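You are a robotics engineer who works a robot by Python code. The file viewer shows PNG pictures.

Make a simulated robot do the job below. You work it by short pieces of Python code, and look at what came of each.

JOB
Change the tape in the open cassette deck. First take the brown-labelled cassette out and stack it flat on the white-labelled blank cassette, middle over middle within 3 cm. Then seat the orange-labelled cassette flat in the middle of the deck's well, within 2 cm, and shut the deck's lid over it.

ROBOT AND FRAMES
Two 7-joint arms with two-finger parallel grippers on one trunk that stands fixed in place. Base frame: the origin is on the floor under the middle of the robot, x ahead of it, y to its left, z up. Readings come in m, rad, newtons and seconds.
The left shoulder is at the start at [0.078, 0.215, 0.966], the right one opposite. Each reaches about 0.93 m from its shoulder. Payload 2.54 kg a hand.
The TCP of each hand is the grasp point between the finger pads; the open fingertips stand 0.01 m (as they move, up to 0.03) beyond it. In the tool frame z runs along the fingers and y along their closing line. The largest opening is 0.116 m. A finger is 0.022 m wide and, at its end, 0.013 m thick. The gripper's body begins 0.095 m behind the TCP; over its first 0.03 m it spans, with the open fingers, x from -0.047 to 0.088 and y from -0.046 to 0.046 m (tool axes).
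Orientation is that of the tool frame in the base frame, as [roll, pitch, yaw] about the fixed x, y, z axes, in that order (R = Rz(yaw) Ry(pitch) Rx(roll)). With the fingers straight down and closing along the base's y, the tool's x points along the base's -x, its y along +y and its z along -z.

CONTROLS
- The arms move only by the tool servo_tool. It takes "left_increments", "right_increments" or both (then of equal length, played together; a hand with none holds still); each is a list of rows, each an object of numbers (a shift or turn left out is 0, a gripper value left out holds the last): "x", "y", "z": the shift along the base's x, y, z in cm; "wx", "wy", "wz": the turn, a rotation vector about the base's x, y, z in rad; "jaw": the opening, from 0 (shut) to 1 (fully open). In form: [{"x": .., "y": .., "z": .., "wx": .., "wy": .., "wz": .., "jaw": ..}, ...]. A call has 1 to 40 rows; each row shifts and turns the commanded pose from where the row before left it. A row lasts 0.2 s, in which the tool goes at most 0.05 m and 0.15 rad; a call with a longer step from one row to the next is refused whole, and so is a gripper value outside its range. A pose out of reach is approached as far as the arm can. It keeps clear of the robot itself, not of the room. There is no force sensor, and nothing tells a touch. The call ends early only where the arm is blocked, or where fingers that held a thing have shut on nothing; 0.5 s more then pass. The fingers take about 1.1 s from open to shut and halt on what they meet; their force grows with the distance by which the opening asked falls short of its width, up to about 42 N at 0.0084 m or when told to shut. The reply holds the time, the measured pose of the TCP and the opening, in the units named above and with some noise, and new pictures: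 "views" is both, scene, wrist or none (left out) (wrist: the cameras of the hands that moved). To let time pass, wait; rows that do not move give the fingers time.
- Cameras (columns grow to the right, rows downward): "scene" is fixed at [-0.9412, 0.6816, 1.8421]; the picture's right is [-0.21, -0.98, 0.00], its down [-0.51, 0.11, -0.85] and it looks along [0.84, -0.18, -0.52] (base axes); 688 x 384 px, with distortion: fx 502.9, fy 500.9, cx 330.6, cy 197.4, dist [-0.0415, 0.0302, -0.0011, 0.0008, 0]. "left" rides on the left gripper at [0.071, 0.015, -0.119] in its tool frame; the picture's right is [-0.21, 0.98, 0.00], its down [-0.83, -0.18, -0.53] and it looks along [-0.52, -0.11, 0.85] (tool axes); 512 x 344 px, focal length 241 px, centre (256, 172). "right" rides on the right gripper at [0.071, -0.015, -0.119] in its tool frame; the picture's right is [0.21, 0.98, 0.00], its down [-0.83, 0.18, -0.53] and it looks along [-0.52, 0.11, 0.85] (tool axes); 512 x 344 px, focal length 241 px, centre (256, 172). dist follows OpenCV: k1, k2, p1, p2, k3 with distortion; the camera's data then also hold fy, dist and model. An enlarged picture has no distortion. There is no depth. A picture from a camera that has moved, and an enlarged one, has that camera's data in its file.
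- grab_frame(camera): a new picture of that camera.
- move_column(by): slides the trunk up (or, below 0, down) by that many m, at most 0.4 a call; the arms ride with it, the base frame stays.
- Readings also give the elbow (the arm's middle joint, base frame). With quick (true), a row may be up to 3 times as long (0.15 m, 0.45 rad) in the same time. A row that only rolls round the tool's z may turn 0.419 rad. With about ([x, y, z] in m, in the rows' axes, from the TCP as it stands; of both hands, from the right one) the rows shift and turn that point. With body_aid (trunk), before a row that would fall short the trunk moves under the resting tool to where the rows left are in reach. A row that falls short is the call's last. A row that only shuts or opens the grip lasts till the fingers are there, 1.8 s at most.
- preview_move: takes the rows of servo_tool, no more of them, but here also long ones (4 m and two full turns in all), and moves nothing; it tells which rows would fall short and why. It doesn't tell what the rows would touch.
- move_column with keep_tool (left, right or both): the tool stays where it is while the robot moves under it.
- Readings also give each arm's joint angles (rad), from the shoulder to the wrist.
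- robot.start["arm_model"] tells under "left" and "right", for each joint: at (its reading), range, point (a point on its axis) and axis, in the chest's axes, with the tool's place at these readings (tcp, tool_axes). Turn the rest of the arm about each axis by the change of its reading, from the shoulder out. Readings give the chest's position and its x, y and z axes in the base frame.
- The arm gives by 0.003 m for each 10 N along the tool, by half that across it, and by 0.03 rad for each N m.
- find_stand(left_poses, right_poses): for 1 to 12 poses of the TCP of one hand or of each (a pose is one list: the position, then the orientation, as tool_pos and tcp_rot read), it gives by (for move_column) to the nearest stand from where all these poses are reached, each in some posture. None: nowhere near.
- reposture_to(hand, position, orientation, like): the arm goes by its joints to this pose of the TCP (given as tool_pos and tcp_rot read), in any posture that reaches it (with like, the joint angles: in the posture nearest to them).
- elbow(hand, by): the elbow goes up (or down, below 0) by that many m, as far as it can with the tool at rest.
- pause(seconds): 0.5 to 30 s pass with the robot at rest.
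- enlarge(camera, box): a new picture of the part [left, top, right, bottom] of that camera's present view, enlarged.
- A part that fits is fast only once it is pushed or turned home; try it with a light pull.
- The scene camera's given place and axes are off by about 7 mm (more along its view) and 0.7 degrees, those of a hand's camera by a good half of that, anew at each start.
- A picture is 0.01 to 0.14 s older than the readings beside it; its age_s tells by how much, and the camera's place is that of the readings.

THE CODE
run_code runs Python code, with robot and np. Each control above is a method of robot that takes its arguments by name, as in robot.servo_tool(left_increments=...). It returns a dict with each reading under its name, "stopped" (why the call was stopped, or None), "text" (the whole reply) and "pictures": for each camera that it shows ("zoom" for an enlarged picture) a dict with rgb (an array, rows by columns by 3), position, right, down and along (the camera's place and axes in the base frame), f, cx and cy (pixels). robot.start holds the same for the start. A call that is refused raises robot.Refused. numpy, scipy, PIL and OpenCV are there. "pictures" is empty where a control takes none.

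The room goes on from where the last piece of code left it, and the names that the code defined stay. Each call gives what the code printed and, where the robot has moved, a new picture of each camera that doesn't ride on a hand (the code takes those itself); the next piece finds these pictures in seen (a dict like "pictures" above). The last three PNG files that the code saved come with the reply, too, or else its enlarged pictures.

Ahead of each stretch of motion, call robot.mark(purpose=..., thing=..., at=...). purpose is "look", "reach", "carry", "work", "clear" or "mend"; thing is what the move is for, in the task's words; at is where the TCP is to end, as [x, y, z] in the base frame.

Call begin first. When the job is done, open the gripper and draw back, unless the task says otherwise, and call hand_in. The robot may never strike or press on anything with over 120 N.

Request:
begin()

```text
The code runs in /workdir/runs/start0.
time: 0.0
left_tool_pos: [0.2868, 0.4338, 1.1688]
left_tcp_rot: [3.141, 0.001, 3.142]
left_finger_gap: 0.116
left_joint angles: [2.513, -0.293, 1.323, 1.499, 0.602, 2.011, 1.578]
left_elbow: [0.2734, 0.1321, 1.2425]
right_tool_pos: [0.4068, 0.025, 1.1331]
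right_tcp_rot: [3.14, -0.001, 3.141]
right_finger_gap: 0.1162
right_joint angles: [2.349, 0.199, -1.405, 1.304, -0.85, 2.011, -1.801]
right_elbow: [0.3216, -0.2673, 1.2102]
trunk travel left (down, up): [-0.202, 0.087]
chest position: [0.0476, 0.0001, 0.9649]
chest axes: [[1.0, 0.0, 0.0], [0.0, 1.0, 0.0], [0.0, 0.0, 1.0]]
at 0 s; pictures: scene
```

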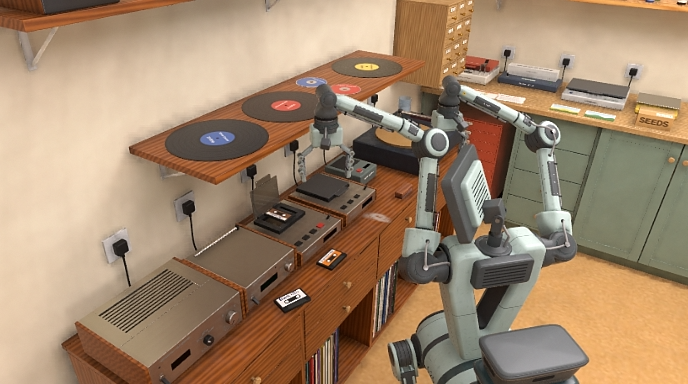

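```python
from PIL import Image
import json
def save(p,n,s=1):
    im=Image.fromarray(np.asarray(p['rgb']).astype(np.uint8))
    if s!=1: im=im.resize((int(im.width*s),int(im.height*s)),Image.LANCZOS)
    im.save(n)
print({k:(v if k!='pictures' else list(v)) for k,v in robot.start.items()})
z1=robot.enlarge(camera='scene',box=[230,160,390,330])['pictures']['zoom']
save(z1,'z1.png')
print({k:v for k,v in z1.items() if k!='rgb'}, z1['rgb'].shape)
l0=robot.grab_frame(camera='left')['pictures']['left']; save(l0,'l0.png',2)
r0=robot.grab_frame(camera='right')['pictures']['right']; save(r0,'r0.png',2)
print({k:v for k,v in l0.items() if k!='rgb'})
```

```text
{'stopped': None, 'text': 'time: 0.0\nleft_tool_pos: [0.2868, 0.4338, 1.1688]\nleft_tcp_rot: [3.141, 0.001, 3.142]\nleft_finger_gap: 0.116\nleft_joint angles: [2.513, -0.293, 1.323, 1.499, 0.602, 2.011, 1.578]\nleft_elbow: [0.2734, 0.1321, 1.2425]\nright_tool_pos: [0.4068, 0.025, 1.1331]\nright_tcp_rot: [3.14, -0.001, 3.141]\nright_finger_gap: 0.1162\nright_joint angles: [2.349, 0.199, -1.405, 1.304, -0.85, 2.011, -1.801]\nright_elbow: [0.3216, -0.2673, 1.2102]\ntrunk travel left (down, up): [-0.202, 0.087]\nchest position: [0.0476, 0.0001, 0.9649]\nchest axes: [[1.0, 0.0, 0.0], [0.0, 1.0, 0.0], [0.0, 0.0, 1.0]]', 'time': 0.0, 'left_tool_pos': [0.2868, 0.4338, 1.1688], 'left_tcp_rot': [3.141, 0.001, 3.142], 'left_finger_gap': 0.116, 'left_joint angles': [2.513, -0.293, 1.323, 1.499, 0.602, 2.011, 1.578], 'left_elbow': [0.2734, 0.1321, 1.2425], 'right_tool_pos': [0.4068, 0.025, 1.1331], 'right_tcp_rot': [3.14, -0.001, 3.141], 'right_finger_gap': 0.1162, 'right_joint angles': [2.349, 0.199, -1.405, 1.304, -0.85, 2.011, -1.801], 'right_elbow': [0.3216, -0.2673, 1.2102], 'trunk travel left (down, up)': [-0.202, 0.087], 'chest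 position': [0.0476, 0.0001, 0.9649], 'chest axes': [[1.0, 0.0, 0.0], [0.0, 1.0, 0.0], [0.0, 0.0, 1.0]], 'pictures': ['scene', 'right', 'left'], 'arm_model': {'left': {'at': [2.51362, -0.29339, 1.32244, 1.49959, 0.60179, 2.00992, 1.5776], 'range': [[-1.15192, 2.96706], [-0.40143, 2.56563], [-2.56563, 2.56563], [0.03491, 2.51327], [-2.86234, 2.86234], [-2.00713, 2.00713], [-3.00197, 3.00197]], 'point': [[0.03, 0.1506, 0.0], [0.03, 0.215, 0.0], [0.0891, 0.1846, 0.0813], [0.2262, 0.1323, 0.2785], [0.2381, 0.2237, 0.3397], [0.2395, 0.4329, 0.4381], [0.2395, 0.4329, 0.3831]], 'axis': [[0.0, -1.0, 0.0], [-0.8092, 0.0, 0.5875], [-0.5624, 0.2893, -0.7746], [-0.8262, -0.2352, 0.512], [-0.0059, -0.905, -0.4254], [-1.0, 0.0068, -0.0005], [-0.0005, -0.0002, 1.0]], 'slides': [False, False, False, False, False, False, False], 'tcp': [0.2396, 0.433, 0.2031], 'tool_axes': [[-1.0, -0.0001, -0.0005], [-0.0001, 1.0, 0.0002], [0.0005, 0.0002, -1.0]]}, 'right': {'at': [2.34904, 0.19932, -1.40551, 1.30428, -0.85032, 2.00992, -1.80101], 'range': [[-1.15192, 2.96706], [-0.40143, 2.56563], [-2.56563, 2.56563], [0.03491, 2.51327], [-2.86234, 2.86234], [-2.00713, 2.00713], [-3.00197, 3.00197]], 'point': [[0.03, -0.1506, 0.0], [0.03, -0.215, 0.0], [0.1033, -0.2358, 0.0723], [0.2748, -0.265, 0.2459], [0.3106, -0.1781, 0.3043], [0.3584, 0.0255, 0.4029], [0.3584, 0.0256, 0.3479]], 'axis': [[0.0, -1.0, 0.0], [0.7021, 0.0, -0.7121], [0.698, -0.198, 0.6882], [-0.7157, -0.1612, 0.6796], [0.2066, 0.8806, 0.4264], [-0.9735, 0.2285, -0.0003], [0.0006, 0.0013, -1.0]], 'slides': [False, False, False, False, False, False, False], 'tcp': [0.3585, 0.0258, 0.1679], 'tool_axes': [[-1.0, 0.0003, -0.0006], [0.0003, 1.0, 0.0013], [0.0006, 0.0013, -1.0]]}}}
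{'position': array([-0.9412,  0.6816,  1.8421]), 'right': array([-0.2074, -0.9783,  0.    ]), 'down': array([-0.5094,  0.108 , -0.8537]), 'along': array([ 0.8352, -0.1771, -0.5207]), 'f': 1121.3, 'cx': 390.2, 'cy': 83.7, 'age_s': 0.111} (382, 688, 3)
{'position': array([0.2169, 0.4471, 1.287 ]), 'right': array([2.136e-01, 9.769e-01, 4.000e-04]), 'down': array([ 0.8258, -0.1808,  0.5341]), 'along': array([ 0.5219, -0.1137, -0.8454]), 'f': 240.6, 'cx': 256.0, 'cy': 172.0, 'age_s': 0.121}
at 0 s; pictures: z1.png, l0.png, r0.png
```

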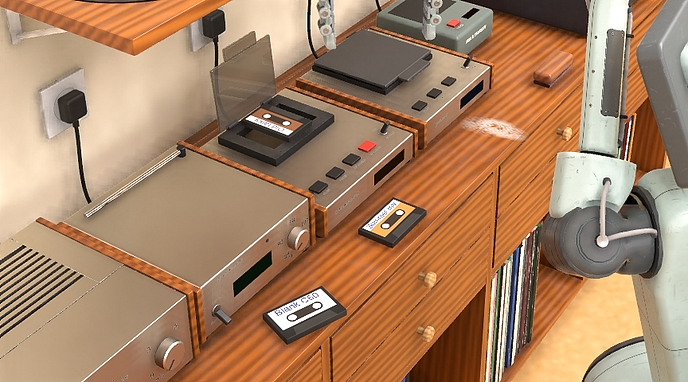

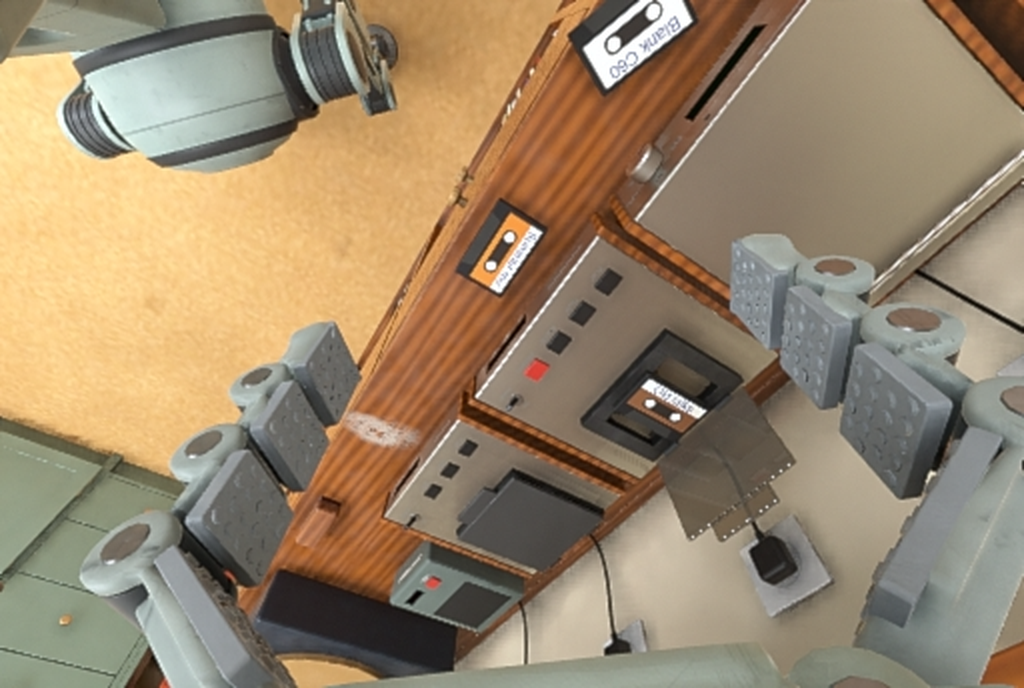

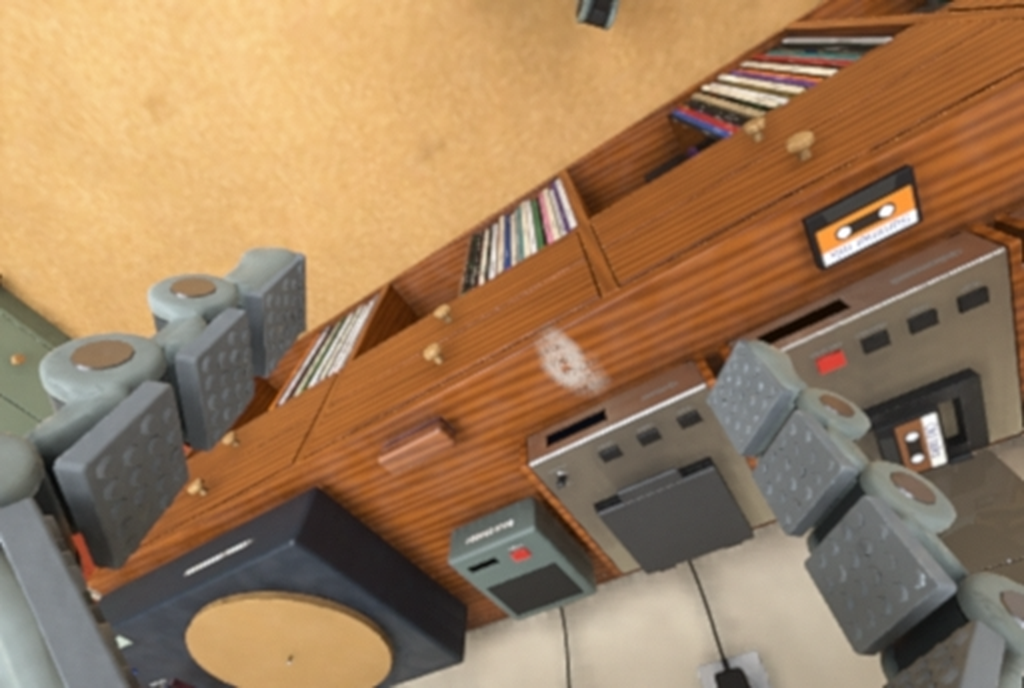

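```python
def zoom(cam,box,name,s=1.5):
    z=robot.enlarge(camera=cam,box=box)['pictures']['zoom']
    save(z,name,s)
    print(name,z['rgb'].shape,{k:v for k,v in z.items() if k!='rgb'})
    return z
zs=zoom('scene',[240,165,345,255],'zs.png',2)
zl=zoom('left',[275,150,415,285],'zl.png',2)
zr=zoom('right',[400,160,512,290],'zr.png',2)
```

```text
zs.png (382, 688, 3) {'position': array([-0.9412,  0.6816,  1.8421]), 'right': array([-0.2074, -0.9783,  0.    ]), 'down': array([-0.5094,  0.108 , -0.8537]), 'along': array([ 0.8352, -0.1771, -0.5207]), 'f': 2122.1, 'cx': 505.1, 'cy': 137.4, 'age_s': 0.111}
zl.png (344, 512, 3) {'position': array([0.2169, 0.4471, 1.287 ]), 'right': array([2.136e-01, 9.769e-01, 4.000e-04]), 'down': array([ 0.8258, -0.1808,  0.5341]), 'along': array([ 0.5219, -0.1137, -0.8454]), 'f': 613.2, 'cx': 29.2, 'cy': 56.1, 'age_s': 0.121}
zr.png (344, 512, 3) {'position': array([0.3378, 0.0119, 1.2518]), 'right': array([-0.2151,  0.9766,  0.0011]), 'down': array([0.8256, 0.1812, 0.5345]), 'along': array([ 0.5218,  0.1158, -0.8452]), 'f': 636.8, 'cx': -165.4, 'cy': 31.8, 'age_s': 0.116}
at 0 s; pictures: zs.png, zl.png, zr.png
```

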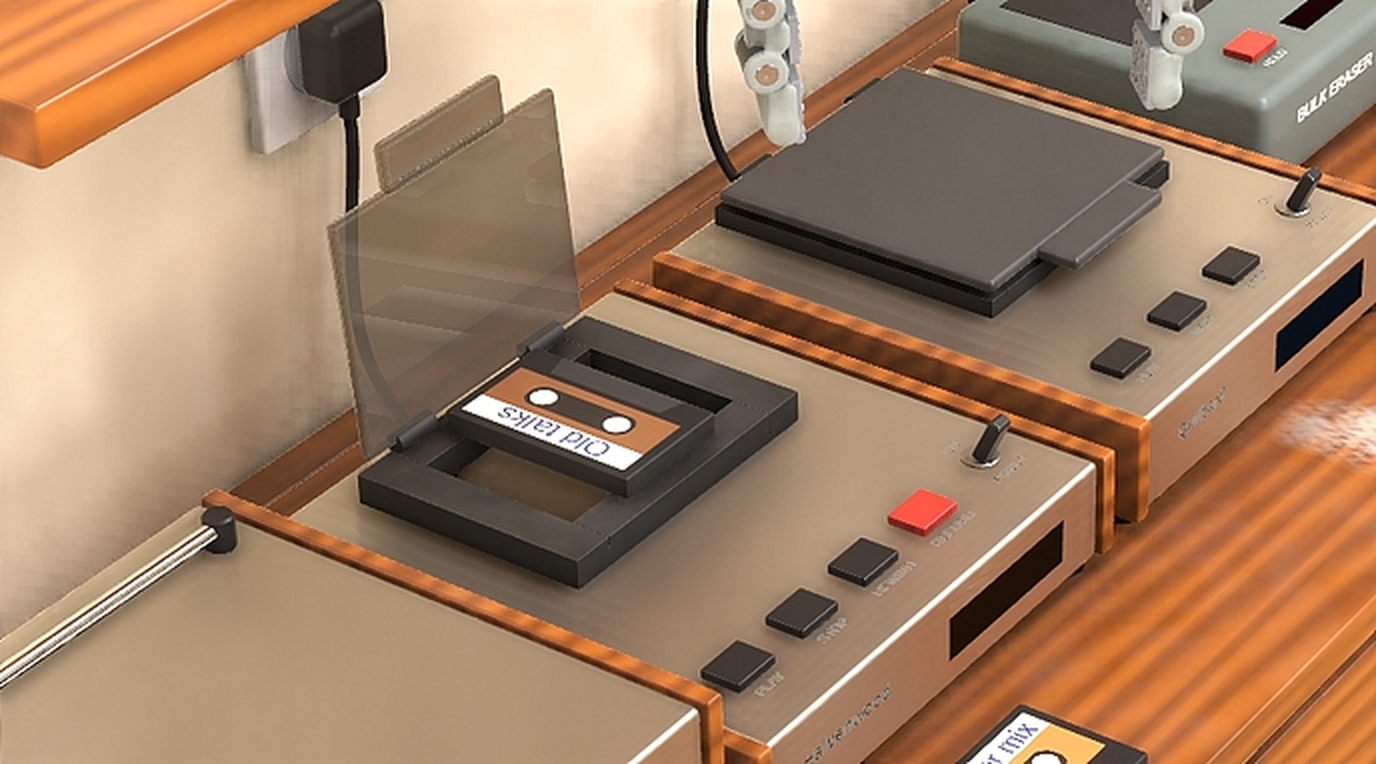

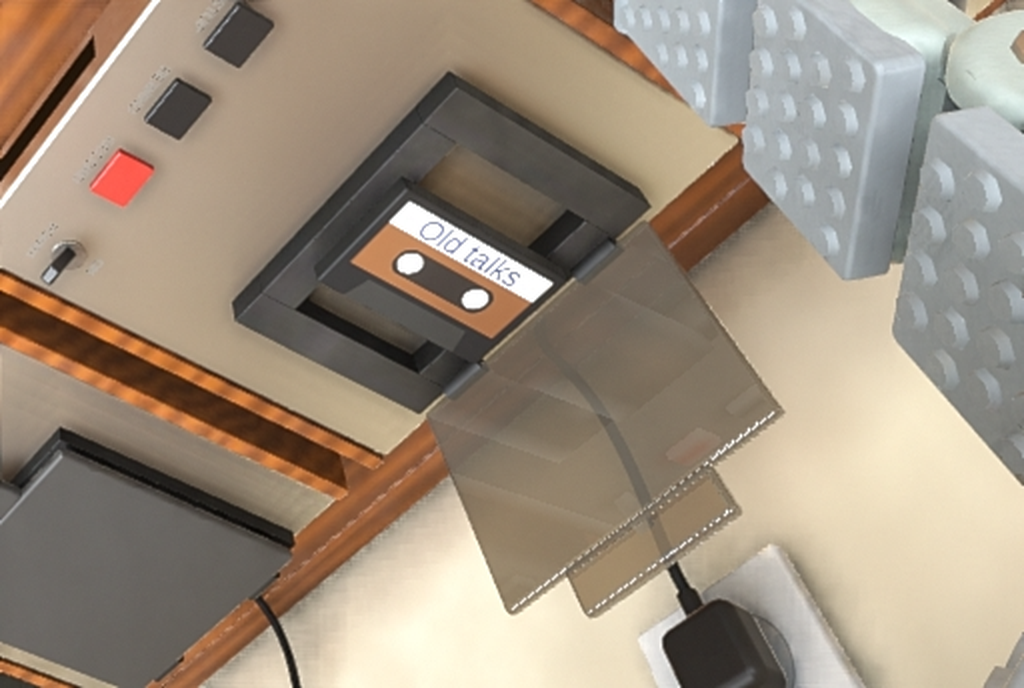

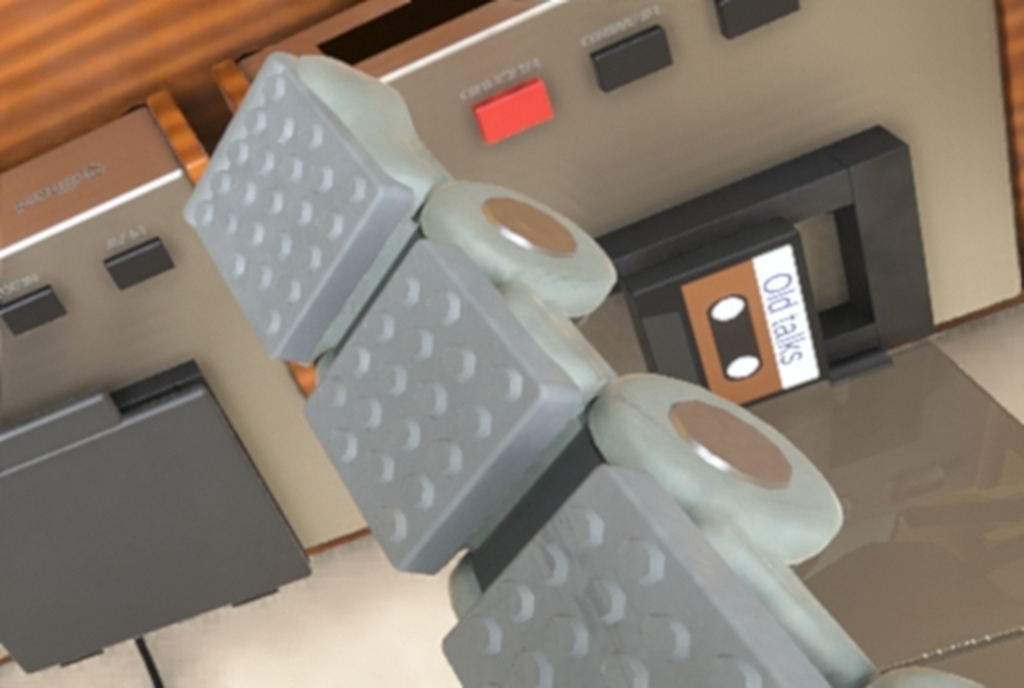

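```python
def ray(p,u,v,s=1):
    u=(u+0.5)/s-0.5; v=(v+0.5)/s-0.5
    d=np.array(p['along'])+np.array(p['right'])*(u-p['cx'])/p['f']+np.array(p['down'])*(v-p['cy'])/p['f']
    return np.array(p['position']),d/np.linalg.norm(d)
def tri(*rs):
    A=np.zeros((3,3));b=np.zeros(3)
    for o,d in rs:
        M=np.eye(3)-np.outer(d,d);A+=M;b+=M@o
    x=np.linalg.solve(A,b)
    return x,[round(float(np.linalg.norm(np.cross(x-o,d))),4) for o,d in rs]
def onz(r,z):
    o,d=r; return o+d*(z-o[2])/d[2]
def proj(p,X,s=1):
    d=np.array(X)-p['position']
    u=p['cx']+p['f']*(d@p['right'])/(d@p['along']); v=p['cy']+p['f']*(d@p['down'])/(d@p['along'])
    return np.array([(u+.5)*s-.5,(v+.5)*s-.5])
np.set_printoptions(precision=4,suppress=True)
pts={'hubF':((618,424),(410,263),(729,308)),'hubB':((543,397),(476,299),(742,367)),'red':((922,508),(122,178),(515,113)),
'rimFL':((580,562),(456,86),(906,147)),'rimFR':((797,391),(236,317),None),'rimBL':((360,474),(649,206),(932,331)),'rimBR':((586,315),(421,412),None),
'lidL':((329,225),(783,411),None),'lidR':((551,90),(512,612),None),'tabL':((377,146),(740,511),None),'tabR':((497,76),(590,615),None),
'lab1':((625,470),(411,201),(790,245)),'lab2':((462,408),(553,283),(819,378))}
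for k,(a,b,c) in pts.items():
    rs=[ray(zs,*a,2),ray(zl,*b,2)]
    print(k,tri(*rs), tri(ray(zl,*b,2),ray(zr,*c,2)) if c else '')
zs2=zoom('scene',[262,240,362,318],'zs2.png',2)
zl2=zoom('left',[210,90,300,155],'zl2.png',2)
zl3=zoom('left',[275,0,365,60],'zl3.png',2)
```

```text
hubF (array([0.6292, 0.5303, 0.8123]), [0.0051, 0.0051]) (array([0.6042, 0.5284, 0.851 ]), [0.0036, 0.0036])
hubB (array([0.6567, 0.5604, 0.8142]), [0.0058, 0.0058]) (array([0.634 , 0.5575, 0.8499]), [0.0039, 0.0039])
red (array([0.5714, 0.4014, 0.7846]), [0.0008, 0.0008]) (array([0.5455, 0.4064, 0.8276]), [0.0035, 0.0035])
rimFL (array([0.5351, 0.5587, 0.8065]), [0.0046, 0.0046]) (array([0.5205, 0.556 , 0.8397]), [0.0038, 0.0038])
rimFR (array([0.6674, 0.4427, 0.7915]), [0.0028, 0.0028]) 
rimBL (array([0.6178, 0.6445, 0.8109]), [0.0059, 0.0059]) (array([0.6046, 0.6394, 0.8393]), [0.0039, 0.0039])
rimBR (array([0.7459, 0.5311, 0.7997]), [0.0064, 0.0064]) 
lidL (array([0.623 , 0.6465, 0.9364]), [0.0071, 0.0071]) 
lidR (array([0.7341, 0.5406, 0.9308]), [0.0086, 0.0086]) 
tabL (array([0.6498, 0.6224, 0.9579]), [0.0078, 0.0078]) 
tabR (array([0.7036, 0.5658, 0.9573]), [0.0085, 0.0085]) 
lab1 (array([0.5895, 0.5326, 0.8143]), [0.0052, 0.0052]) (array([0.5689, 0.5312, 0.8505]), [0.0034, 0.0034])
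lab2 (array([0.65  , 0.5968, 0.8182]), [0.0061, 0.0061]) (array([0.6311, 0.5926, 0.8513]), [0.0043, 0.0043])
zs2.png (382, 688, 3) {'position': array([-0.9412,  0.6816,  1.8421]), 'right': array([-0.2074, -0.9783,  0.    ]), 'down': array([-0.5094,  0.108 , -0.8537]), 'along': array([ 0.8352, -0.1771, -0.5207]), 'f': 2441.5, 'cx': 434.8, 'cy': -208.1, 'age_s': 0.111}
zl2.png (344, 512, 3) {'position': array([0.2169, 0.4471, 1.287 ]), 'right': array([0.2136, 0.9769, 0.0004]), 'down': array([ 0.8258, -0.1808,  0.5341]), 'along': array([ 0.5219, -0.1137, -0.8454]), 'f': 1273.5, 'cx': 261.3, 'cy': 434.0, 'age_s': 0.121}
zl3.png (344, 512, 3) {'position': array([0.2169, 0.4471, 1.287 ]), 'right': array([0.2136, 0.9769, 0.0004]), 'down': array([ 0.8258, -0.1808,  0.5341]), 'along': array([ 0.5219, -0.1137, -0.8454]), 'f': 1368.9, 'cx': -108.1, 'cy': 978.5, 'age_s': 0.121}
at 0 s; pictures: zs2.png, zl2.png, zl3.png
```

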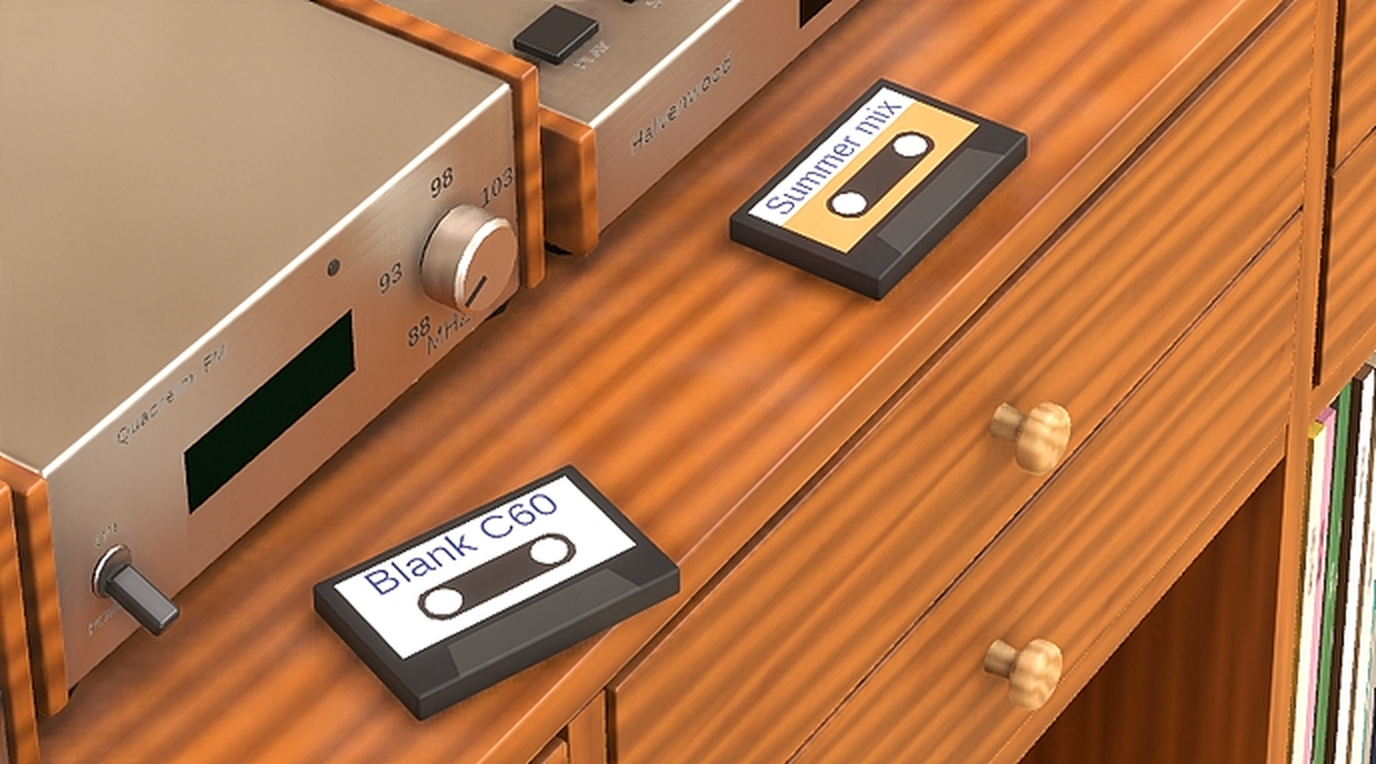

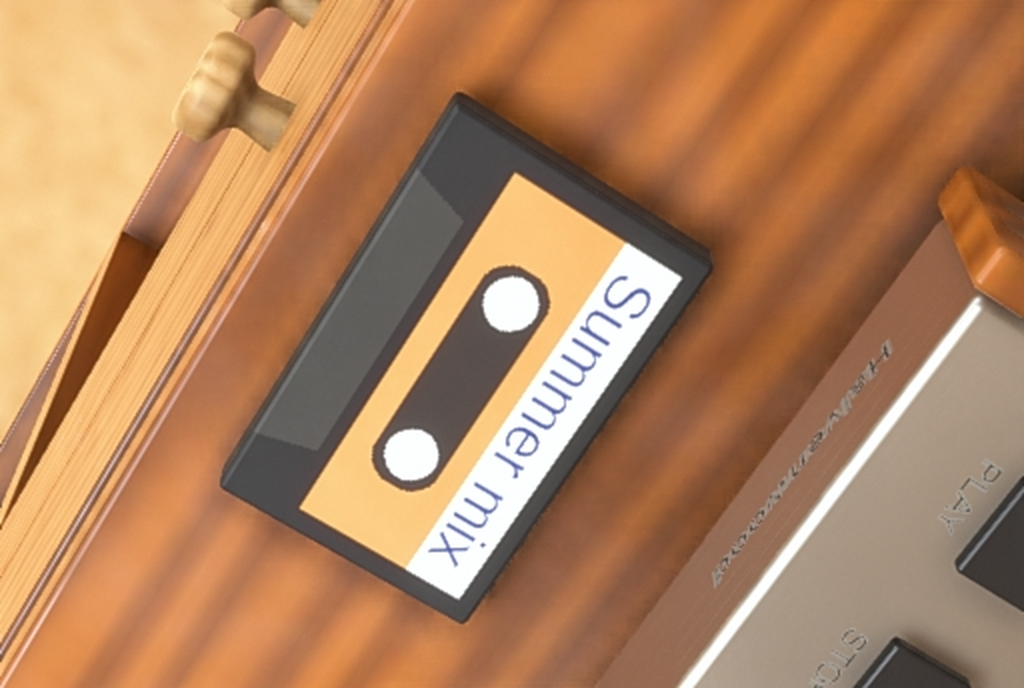

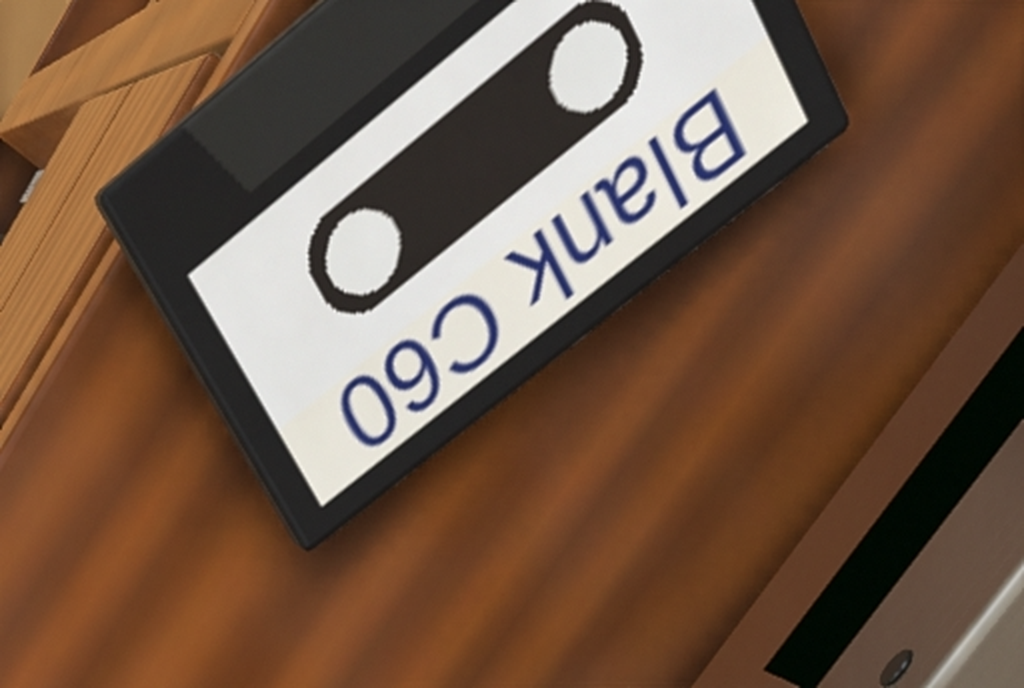

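```python
zr2=zoom('right',[380,70,500,160],'zr2.png',2)
zs3=zoom('scene',[280,100,380,190],'zs3.png',2)
zs4=zoom('scene',[110,40,440,260],'zs4.png',2)
```

```text
zr2.png (344, 512, 3) {'position': array([0.3378, 0.0119, 1.2518]), 'right': array([-0.2151,  0.9766,  0.0011]), 'down': array([0.8256, 0.1812, 0.5345]), 'along': array([ 0.5218,  0.1158, -0.8452]), 'f': 919.8, 'cx': -447.3, 'cy': 389.9, 'age_s': 0.116}
zs3.png (382, 688, 3) {'position': array([-0.9412,  0.6816,  1.8421]), 'right': array([-0.2074, -0.9783,  0.    ]), 'down': array([-0.5094,  0.108 , -0.8537]), 'along': array([ 0.8352, -0.1771, -0.5207]), 'f': 2124.0, 'cx': 346.6, 'cy': 413.6, 'age_s': 0.111}
zs4.png (382, 688, 3) {'position': array([-0.9412,  0.6816,  1.8421]), 'right': array([-0.2074, -0.9783,  0.    ]), 'down': array([-0.5094,  0.108 , -0.8537]), 'along': array([ 0.8352, -0.1771, -0.5207]), 'f': 862.4, 'cx': 440.8, 'cy': 273.3, 'age_s': 0.111}
at 0 s; pictures: zr2.png, zs3.png, zs4.png
```

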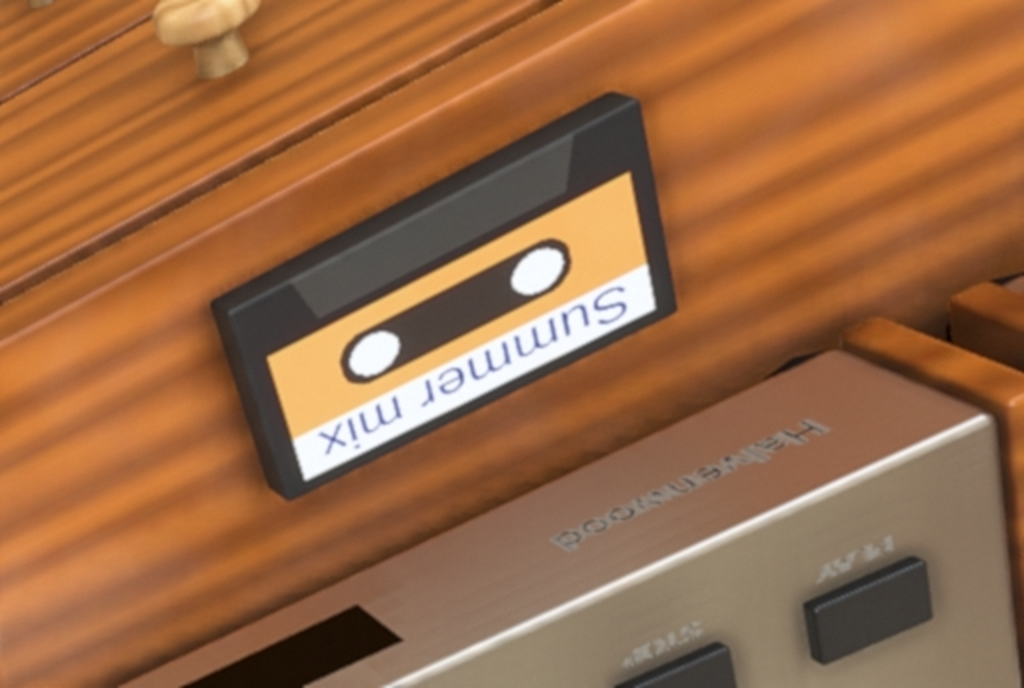

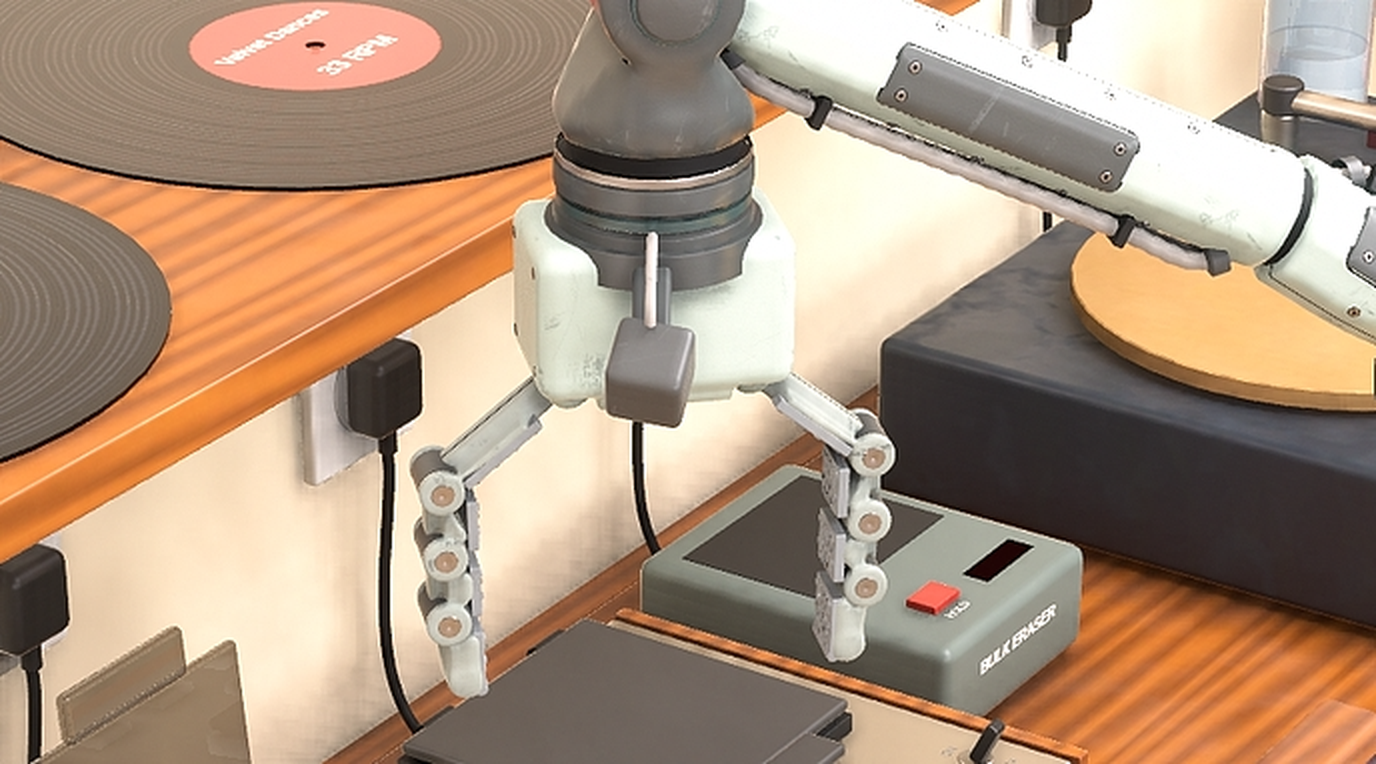

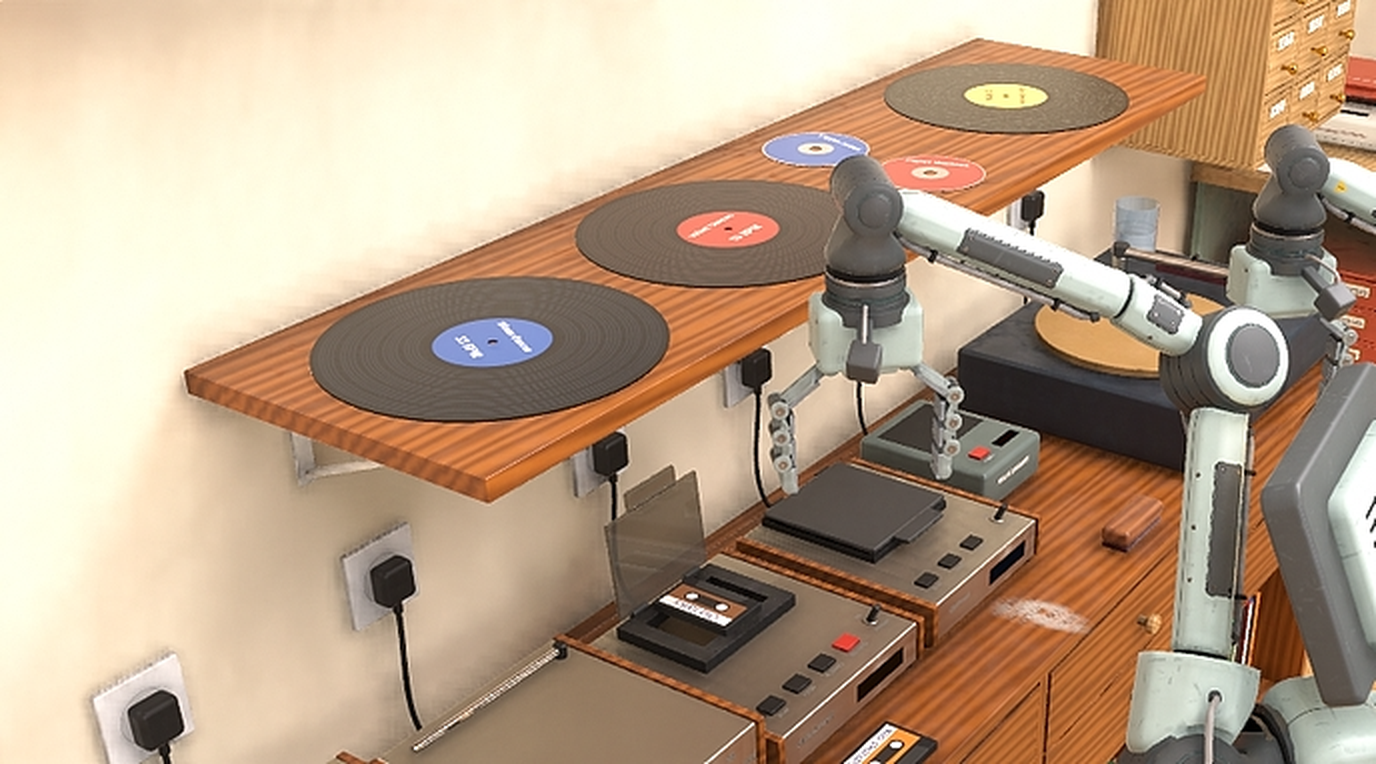

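```python
from scipy.spatial.transform import Rotation as Ro
from scipy.optimize import least_squares
P={'zs':(zs,'scene','s'),'zs2':(zs2,'scene','s'),'zs3':(zs3,'scene','s'),'zs4':(zs4,'scene','s'),'zl':(zl,'left','l0'),'zl2':(zl2,'left','l0'),'zl3':(zl3,'left','l0'),'l0':(l0,'left','l0'),'zr':(zr,'right','r0'),'zr2':(zr2,'right','r0'),'r0':(r0,'right','r0')}
OBS=[]
def ob(n,**k):
    for a,b in k.items(): OBS.append((n,a,b))
for k,(a,b,c) in pts.items():
    ob(k,zs=a,zl=b)
    if c: ob(k,zr=c)
ob('lab3',zs=(680,427),zl=(352,260),zr=(681,288))
ob('lab4',zs=(519,368),zl=(492,339))
ob('oh1',zs2=(848,203),zl2=(510,303),zr2=(537,270))
ob('oh2',zs2=(910,146),zl2=(411,454),zr2=(374,353))
ob('ol1',zs2=(748,213),zl2=(682,279),zr2=(656,309))
ob('ol2',zs2=(884,87),zl2=(459,599),zr2=(304,481))
ob('ol3',zs2=(846,253),zl2=(515,172),zr2=(630,172))
ob('ol4',zs2=(978,124),zl2=(300,508),zr2=(267,357))
ob('wh1',zs2=(443,602),zl3=(589,67))
ob('wh2',zs2=(548,551),zl3=(363,251))
ob('wl1',zs2=(331,584),zl3=(807,121))
ob('wl2',zs2=(565,475),zl3=(322,506))
ob('wl4',zs2=(637,545),zl3=(188,276))
ob('wl3',zs2=(404,658))
ob('eras',zs=(1249,43),l0=(434,582),r0=(521,554))
ob('play',zs=(738,660),zr2=(873,612),l0=(609,282))
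# finger discs (symmetric about tool)
FD=[('zs3',(447,625),0,1),('zs3',(444,561),1,1),('zs3',(441,494),2,1),('zs3',(865,586),0,-1),('zs3',(869,522),1,-1),('zs3',(872,456),2,-1),
('l0',(835,267),0,1),('l0',(912,319),1,1),('l0',(256,377),0,-1),('l0',(203,443),1,-1),('l0',(125,544),2,-1)]
tcp0=np.array([0.2872,0.4333,1.1684]); R0=np.diag([-1,1,-1.])
def corr(p,e,e2=None):
    Rm=np.array([p['right'],p['down'],p['along']]).T
    U,_,V=np.linalg.svd(Rm);Rm=U@V
    if e2 is not None: e=e+e2
    q=dict(p); q['position']=p['position']+Rm@e[:3]
    R2=Rm@Ro.from_rotvec(e[3:]).as_matrix()
    q['right'],q['down'],q['along']=R2.T
    return q
LEV=[['hubF','hubB','lab1','lab2','lab3','lab4'],['rimFL','rimFR','rimBL','rimBR'],['oh1','oh2','ol1','ol2','ol3','ol4','wh1','wh2','wl1','wl2','wl3','wl4'],['lidL','lidR'],['tabL','tabR'],['red','play']]
def BA(verbose=True):
    global X,E,C,EG,FP
    names=sorted({o[0] for o in OBS}); cams=['scene','left','right']; gs=sorted({v[2] for v in P.values()}-{'s'})
    x0=[]
    for n in names:
        rs=[ray(P[a][0],*b,2) for m,a,b in OBS if m==n]
        x0+=list(tri(*rs)[0] if len({P[a][2] for m,a,b in OBS if m==n})>1 else onz(rs[0],0.8))
    N=len(x0)
    x0=np.r_[x0,np.zeros(18+6*len(gs)),[0.012,0.07,0.07,0.07,-0.02,-0.045,-0.07]]
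    def un(x):
        X={n:x[3*i:3*i+3] for i,n in enumerate(names)}
        E={c:x[N+6*i:N+6*i+6] for i,c in enumerate(cams)}
        EG={g:x[N+18+6*i:N+24+6*i] for i,g in enumerate(gs)}
        C={k:corr(p,E[c],EG.get(g)) for k,(p,c,g) in P.items()}
        return X,E,EG,C,x[-7:]
    def res(x):
        X,E,EG,C,fp=un(x); r=[]
        for n,a,b in OBS: r+=list((proj(C[a],X[n],2)-b)/(1.5 if n[:3] not in('rim','lid','tab') else 3))
        for a,b,i,sg in FD: r+=list((proj(C[a],tcp0+R0@np.array([fp[0],sg*fp[1+i],fp[4+i]]),2)-b)/2)
        r+=[(fp[0]-0.012)/0.002,(fp[1]-fp[2])/0.001,(fp[1]-fp[3])/0.001]
        r+=list(E['scene']/[.005,.005,.009,.008,.008,.008])
        for c in cams[1:]: r+=list(E[c]/[.003,.003,.005,.005,.005,.005])
        for g in gs: r+=list(EG[g]/[.0005,.0005,.0005,.001,.001,.001])
        for L in LEV:
            z=np.array([X[n][2] for n in L if n in X]); r+=list((z-z.mean())/0.0004)
        return np.array(r)
    s=least_squares(res,x0,x_scale=0.01,loss='soft_l1',f_scale=2)
    X,E,EG,C,FP=un(s.x)
    sd=np.sqrt(np.diag(np.linalg.pinv(s.jac.T@s.jac)))
    if verbose:
        print('cost',s.cost,len(s.fun)-len(s.x))
        for i,n in enumerate(names): print(n,X[n],sd[3*i:3*i+3])
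        print(E,FP)
        for i,o in enumerate(OBS):
            if np.abs(s.fun[2*i:2*i+2]).max()>2: print('big',o,s.fun[2*i:2*i+2])
BA()
for a,b in [('hubF','hubB'),('oh1','oh2'),('wh1','wh2'),('lab1','lab2'),('ol1','ol2'),('wl1','wl2'),('rimFL','rimFR'),('rimBL','rimBR'),('rimFL','rimBL'),('rimFR','rimBR')]:
    d=X[b]-X[a];print(a,b,np.linalg.norm(d),np.degrees(np.arctan2(d[1],d[0])))
```

```text
cost 19.78634500652627 105
eras [0.9268 0.1556 0.8343] [0.007  0.0025 0.0056]
hubB [0.6339 0.552  0.8508] [0.0032 0.0015 0.0044]
hubF [0.6047 0.5232 0.8511] [0.003  0.0014 0.0044]
lab1 [0.5692 0.5253 0.8509] [0.0028 0.0013 0.0044]
lab2 [0.6317 0.5877 0.851 ] [0.0032 0.0016 0.0044]
lab3 [0.5986 0.497  0.8508] [0.003  0.0013 0.0044]
lab4 [0.6609 0.5592 0.8508] [0.0034 0.0016 0.0044]
lidL [0.6148 0.6379 0.958 ] [0.0041 0.0019 0.0046]
lidR [0.7163 0.5339 0.958 ] [0.005  0.0017 0.0046]
oh1 [0.398  0.4003 0.7783] [0.0022 0.001  0.0044]
oh2 [0.4265 0.3721 0.7783] [0.0023 0.0011 0.0044]
ol1 [0.4003 0.4364 0.7784] [0.0022 0.001  0.0044]
ol2 [0.4627 0.3741 0.7783] [0.0024 0.0011 0.0044]
ol3 [0.3711 0.4073 0.7784] [0.0022 0.001  0.0043]
ol4 [0.4336 0.3453 0.7784] [0.0023 0.0011 0.0044]
play [0.4504 0.4947 0.8299] [0.0024 0.0012 0.0043]
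red [0.5454 0.4006 0.8299] [0.0027 0.0012 0.0043]
rimBL [0.6055 0.6344 0.8393] [0.0033 0.0019 0.0045]
rimBR [0.7169 0.5239 0.8394] [0.0042 0.0018 0.0045]
rimFL [0.5216 0.5507 0.8393] [0.0028 0.0015 0.0045]
rimFR [0.6326 0.4401 0.8394] [0.0037 0.0016 0.0045]
tabL [0.641  0.6144 0.9793] [0.0044 0.0018 0.0045]
tabR [0.6933 0.559  0.9793] [0.0049 0.0017 0.0045]
wh1 [0.2245 0.5682 0.7783] [0.002  0.0012 0.0043]
wh2 [0.2412 0.5317 0.7783] [0.002  0.0011 0.0043]
wl1 [0.2389 0.6011 0.7785] [0.002  0.0014 0.0043]
wl2 [0.2757 0.5212 0.7785] [0.002  0.0011 0.0044]
wl3 [0.2016 0.5832 0.7784] [0.0021 0.0013 0.0044]
wl4 [0.2385 0.504  0.7783] [0.002  0.001  0.0043]
{'scene': array([-0.0017, -0.0002, -0.0006,  0.0129,  0.0031, -0.0042]), 'left': array([-0.0038,  0.0036, -0.0029, -0.0016, -0.0013,  0.0005]), 'right': array([ 0.0003, -0.0017,  0.0068,  0.0007,  0.0004, -0.0017])} [ 0.0125  0.0703  0.0708  0.0711 -0.0237 -0.0473 -0.0716]
hubF hubB 0.04101561067038084 44.62028409737081
oh1 oh2 0.04012592181264194 -44.79610732945028
wh1 wh2 0.0401053813773365 -65.4535081767003
lab1 lab2 0.08833187931738637 44.953820686557506
ol1 ol2 0.08810048874211993 -44.94904871102784
wl1 wl2 0.0879410127829959 -65.277330458701
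rimFL rimFR 0.15664509685476402 -44.900423291017255
rimBL rimBR 0.15692037179930296 -44.76117183879537
rimFL rimBL 0.11849858213561672 44.93139173544443
rimFR rimBR 0.11888107742200447 44.7994876021996
at 0 s; pictures: none, as the robot has not moved
```

```python
U=np.array([1,1,0])/2**.5; V=np.array([-1,1,0])/2**.5; Z=np.array([0,0,1.])
def uv(p): return np.array([p@U,p@V,p[2]])
def W(u,v,z): return u*U+v*V+z*Z
for n in X: print(n,uv(X[n]))
zr_=0.8393
print('inner zs');
for p in [(426,464),(571,523),(731,403),(589,349)]: print(uv(onz(ray(C['zs'],*p,2),zr_)))
print('inner zl')
for p in [(458,144),(297,308),(420,373),(609,236)]: print(uv(onz(ray(C['zl'],*p,2),zr_)))
print('brown top corners')
for p in [(446,412),(629,481),(715,415),(533,349)]: print(uv(onz(ray(C['zs'],*p,2),0.851)))
print('orange top corners')
for p in [(730,219),(880,281),(1027,135),(884,79)]: print(uv(onz(ray(C['zs2'],*p,2),0.7783)))
for p in [(459,98),(712,270),(464,623),(220,483)]: print(uv(onz(ray(C['zl2'],*p,2),0.7783)))
print('white')
for p in [(314,588),(419,697),(680,568),(570,464)]: print(uv(onz(ray(C['zs2'],*p,2),0.7783)))
def onu(r,u):
    o,d=r; return o+d*(u-o@U)/(d@U)
print('socket',tri(ray(C['zs'],256,153,2),ray(C['zl'],772,545,2)), uv(tri(ray(C['zs'],256,153,2),ray(C['zl'],772,545,2))[0]))
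for z in (1.15,1.2,1.25,1.3):
    print(z,[uv(onz(ray(C['zs4'],*p,2),z))[:2] for p in [(185,372),(487,482),(1205,77),(977,39)]], np.linalg.norm(onz(ray(C['zs4'],310,355,2),z)-onz(ray(C['zs4'],669,338,2),z)))
```

```text
eras [ 0.7653 -0.5453  0.8343]
hubB [ 0.8385 -0.0579  0.8508]
hubF [ 0.7975 -0.0576  0.8511]
lab1 [ 0.7739 -0.0311  0.8509]
lab2 [ 0.8623 -0.0311  0.851 ]
lab3 [ 0.7747 -0.0718  0.8508]
lab4 [ 0.8627 -0.0719  0.8508]
lidL [0.8857 0.0163 0.958 ]
lidR [ 0.884  -0.1289  0.958 ]
oh1 [0.5645 0.0017 0.7783]
oh2 [ 0.5646 -0.0385  0.7783]
ol1 [0.5916 0.0255 0.7784]
ol2 [ 0.5917 -0.0626  0.7783]
ol3 [0.5504 0.0256 0.7784]
ol4 [ 0.5508 -0.0624  0.7784]
play [0.6683 0.0313 0.8299]
red [ 0.6689 -0.1024  0.8299]
rimBL [0.8767 0.0204 0.8393]
rimBR [ 0.8774 -0.1365  0.8394]
rimFL [0.7582 0.0206 0.8393]
rimFR [ 0.7585 -0.1361  0.8394]
tabL [ 0.8877 -0.0188  0.9793]
tabR [ 0.8856 -0.095   0.9793]
wh1 [0.5606 0.243  0.7783]
wh2 [0.5465 0.2055 0.7783]
wl1 [0.594  0.2561 0.7785]
wl2 [0.5635 0.1736 0.7785]
wl3 [0.5549 0.2699 0.7784]
wl4 [0.525  0.1877 0.7783]
inner zs
[ 0.8588 -0.0016  0.8393]
[ 0.7786 -0.0002  0.8393]
[ 0.7783 -0.1137  0.8393]
[ 0.8584 -0.1151  0.8393]
inner zl
[ 0.7794 -0.0007  0.8393]
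[ 0.7792 -0.1146  0.8393]
[ 0.8585 -0.1151  0.8393]
[ 0.874  -0.0014  0.8393]
brown top corners
[ 0.8659 -0.0249  0.851 ]
[ 0.7666 -0.0254  0.851 ]
[ 0.7671 -0.0873  0.851 ]
[ 0.8671 -0.0866  0.851 ]
orange top corners
[0.5946 0.0323 0.7783]
[0.532  0.0322 0.7783]
[ 0.5329 -0.0665  0.7783]
[ 0.5941 -0.0665  0.7783]
[0.533  0.032  0.7783]
[0.5959 0.0302 0.7783]
[ 0.5958 -0.067   0.7783]
[ 0.5331 -0.0668  0.7783]
white
[0.5983 0.2603 0.7783]
[0.5405 0.2809 0.7783]
[0.5066 0.1889 0.7783]
[0.5653 0.1677 0.7783]
socket (array([0.7491, 0.6631, 0.9212]), [0.0011, 0.0011]) [ 0.9986 -0.0608  0.9212]
1.15 [array([1.1782, 0.2578]), array([0.7862, 0.2594]), array([ 0.7926, -1.2276]), array([ 1.179 , -1.2277])] 0.3449149181883032
1.2 [array([1.08  , 0.3221]), array([0.7163, 0.3237]), array([ 0.7222, -1.056 ]), array([ 1.0807, -1.0561])] 0.32001313743232
1.25 [array([0.9818, 0.3864]), array([0.6464, 0.3879]), array([ 0.6518, -0.8844]), array([ 0.9824, -0.8845])] 0.29511135667633687
1.3 [array([0.8835, 0.4508]), array([0.5764, 0.4521]), array([ 0.5814, -0.7129]), array([ 0.8841, -0.713 ])] 0.27020957592035366
at 0 s; pictures: none, as the robot has not moved
```

```python
from scipy.interpolate import CubicSpline, PchipInterpolator
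from scipy.spatial.transform import Slerp
def Rt(yaw,tilt=0):
    # yaw about z from the start pose; tilt: fingers swing toward the heading
    return Ro.from_euler('z',yaw,degrees=True)*Ro.from_euler('y',-tilt,degrees=True)*Ro.from_matrix(R0)
cmd=dict(s=np.r_[uv(tcp0),0,0,0.116])   # u,v,z,yaw,tilt,gap
def plan(wps,n,start=None,ease=True):
    S=np.array([cmd['s'] if start is None else start]+[np.array(w,float) for w in wps])
    d=np.sqrt((np.diff(S[:,:3],axis=0)**2).sum(1)+(np.radians(np.diff(S[:,3:5],axis=0))**2).sum(1)*0.15**2)+1e-6
    t=np.r_[0,np.cumsum(d)]/d.sum()
    f=PchipInterpolator(t,S)
    a=np.linspace(0,1,n+1)
    if ease:
        w=np.minimum(1,np.minimum(np.arange(n)+.5,n-np.arange(n)-.5)/(0.3*n)); a=np.r_[0,np.cumsum(w)]/w.sum()
    return f(np.clip(a,0,1))
def rows(T):
    out=[]
    for a,b in zip(T[:-1],T[1:]):
        dp=(W(*b[:3])-W(*a[:3]))*100; w=(Rt(b[3],b[4])*Rt(a[3],a[4]).inv()).as_rotvec()
        r=dict(x=dp[0],y=dp[1],z=dp[2],wx=w[0],wy=w[1],wz=w[2])
        if abs(b[5]-a[5])>1e-7: r['jaw']=float(np.clip(b[5]/0.116,0,1))
        out.append({k:float(v) for k,v in r.items()})
    return out
def show(r):
    p=np.array(r['left_tool_pos']); Rm=Ro.from_euler('xyz',r['left_tcp_rot'])
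    print('t',r['time'],'stopped',r['stopped'],'uvz',uv(p),'cmd',cmd['s'],'roterr',(Rm*Rt(*cmd['s'][3:5]).inv()).as_rotvec(),'gap',r['left_finger_gap'])
    print(' q',r['left_joint angles'],'elbow uvz',uv(np.array(r['left_elbow'])),'chest',r['chest position'])
def go(T,**k):
    global last
    last=robot.servo_tool(left_increments=rows(T),**k); cmd['s']=T[-1].copy(); show(last); return last
T1=plan([[0.545,0.04,1.02,22,0,0.105],[0.60,-0.02,0.93,38,0,0.092],[0.68,-0.05,0.908,45,0,0.084],[0.785,-0.056,0.902,45,0,0.084]],18)
print(T1)
print(robot.preview_move(left_increments=rows(T1))['text'])
T2=plan([[0.817,-0.056,0.868,45,0,0.084]],2,start=T1[-1])
T3=plan([[0.81,-0.056,0.90,45,0,0.084],[0.62,0.03,0.92,70,0,0.084],[0.553,0.2245,0.88,114.7,0,0.084],[0.553,0.2245,0.808,114.7,0,0.084]],16,start=T2[-1])
print(robot.preview_move(left_increments=rows(T1)+rows(T2)+rows(T3))['text'])
f1=zoom('left',[350,100,500,210],'f1.png',2)
f2=zoom('left',[50,150,200,260],'f2.png',2)
```

```text
[[ 0.5095  0.1033  1.1684  0.      0.      0.116 ]
 [ 0.5098  0.1022  1.165   0.4621  0.      0.1158]
 [ 0.5108  0.0988  1.1549  1.8478  0.      0.1154]
 [ 0.5129  0.093   1.1382  4.1552  0.      0.1145]
 [ 0.517   0.0843  1.1155  7.3813  0.      0.1131]
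 [ 0.5236  0.0726  1.0872 11.5222  0.      0.1111]
 [ 0.5331  0.0576  1.0546 16.4813  0.      0.1083]
 [ 0.5437  0.0419  1.0235 21.4302  0.      0.1054]
 [ 0.5561  0.0242  0.9919 26.5737  0.      0.1018]
 [ 0.572   0.0045  0.9607 31.8319  0.      0.0976]
 [ 0.5918 -0.0141  0.9361 36.544   0.      0.0934]
 [ 0.6181 -0.0302  0.9217 40.555   0.      0.0893]
 [ 0.6551 -0.0448  0.9117 44.1197  0.      0.0851]
 [ 0.6932 -0.0513  0.9067 45.      0.      0.084 ]
 [ 0.7251 -0.0539  0.9041 45.      0.      0.084 ]
 [ 0.7509 -0.0553  0.9027 45.      0.      0.084 ]
 [ 0.7697 -0.0559  0.9022 45.      0.      0.084 ]
 [ 0.7811 -0.056   0.902  45.      0.      0.084 ]
 [ 0.785  -0.056   0.902  45.      0.      0.084 ]]
left hand would fall short: row 6, 7, 8, 9, 10 (row 6: the arm would meet the other arm; short by 0.018 m and 0.035 rad; another posture of the arm reaches the last pose; with body_aid the robot looks for a place from which the rows are in reach)
left hand would fall short: row 6, 7, 8, 9, 10, 11, 12, 13, 27 (row 6: the arm would meet the other arm; short by 0.018 m and 0.035 rad; another posture of the arm reaches the last pose; with body_aid the robot looks for a place from which the rows are in reach)
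f1.png (344, 512, 3) {'position': array([0.2169, 0.4471, 1.287 ]), 'right': array([0.2136, 0.9769, 0.0004]), 'down': array([ 0.8258, -0.1808,  0.5341]), 'along': array([ 0.5219, -0.1137, -0.8454]), 'f': 752.5, 'cx': -272.5, 'cy': 225.2, 'age_s': 0.121}
f2.png (344, 512, 3) {'position': array([0.2169, 0.4471, 1.287 ]), 'right': array([0.2136, 0.9769, 0.0004]), 'down': array([ 0.8258, -0.1808,  0.5341]), 'along': array([ 0.5219, -0.1137, -0.8454]), 'f': 752.5, 'cx': 665.7, 'cy': 68.8, 'age_s': 0.121}
at 0 s; pictures: scene, f1.png, f2.png
```

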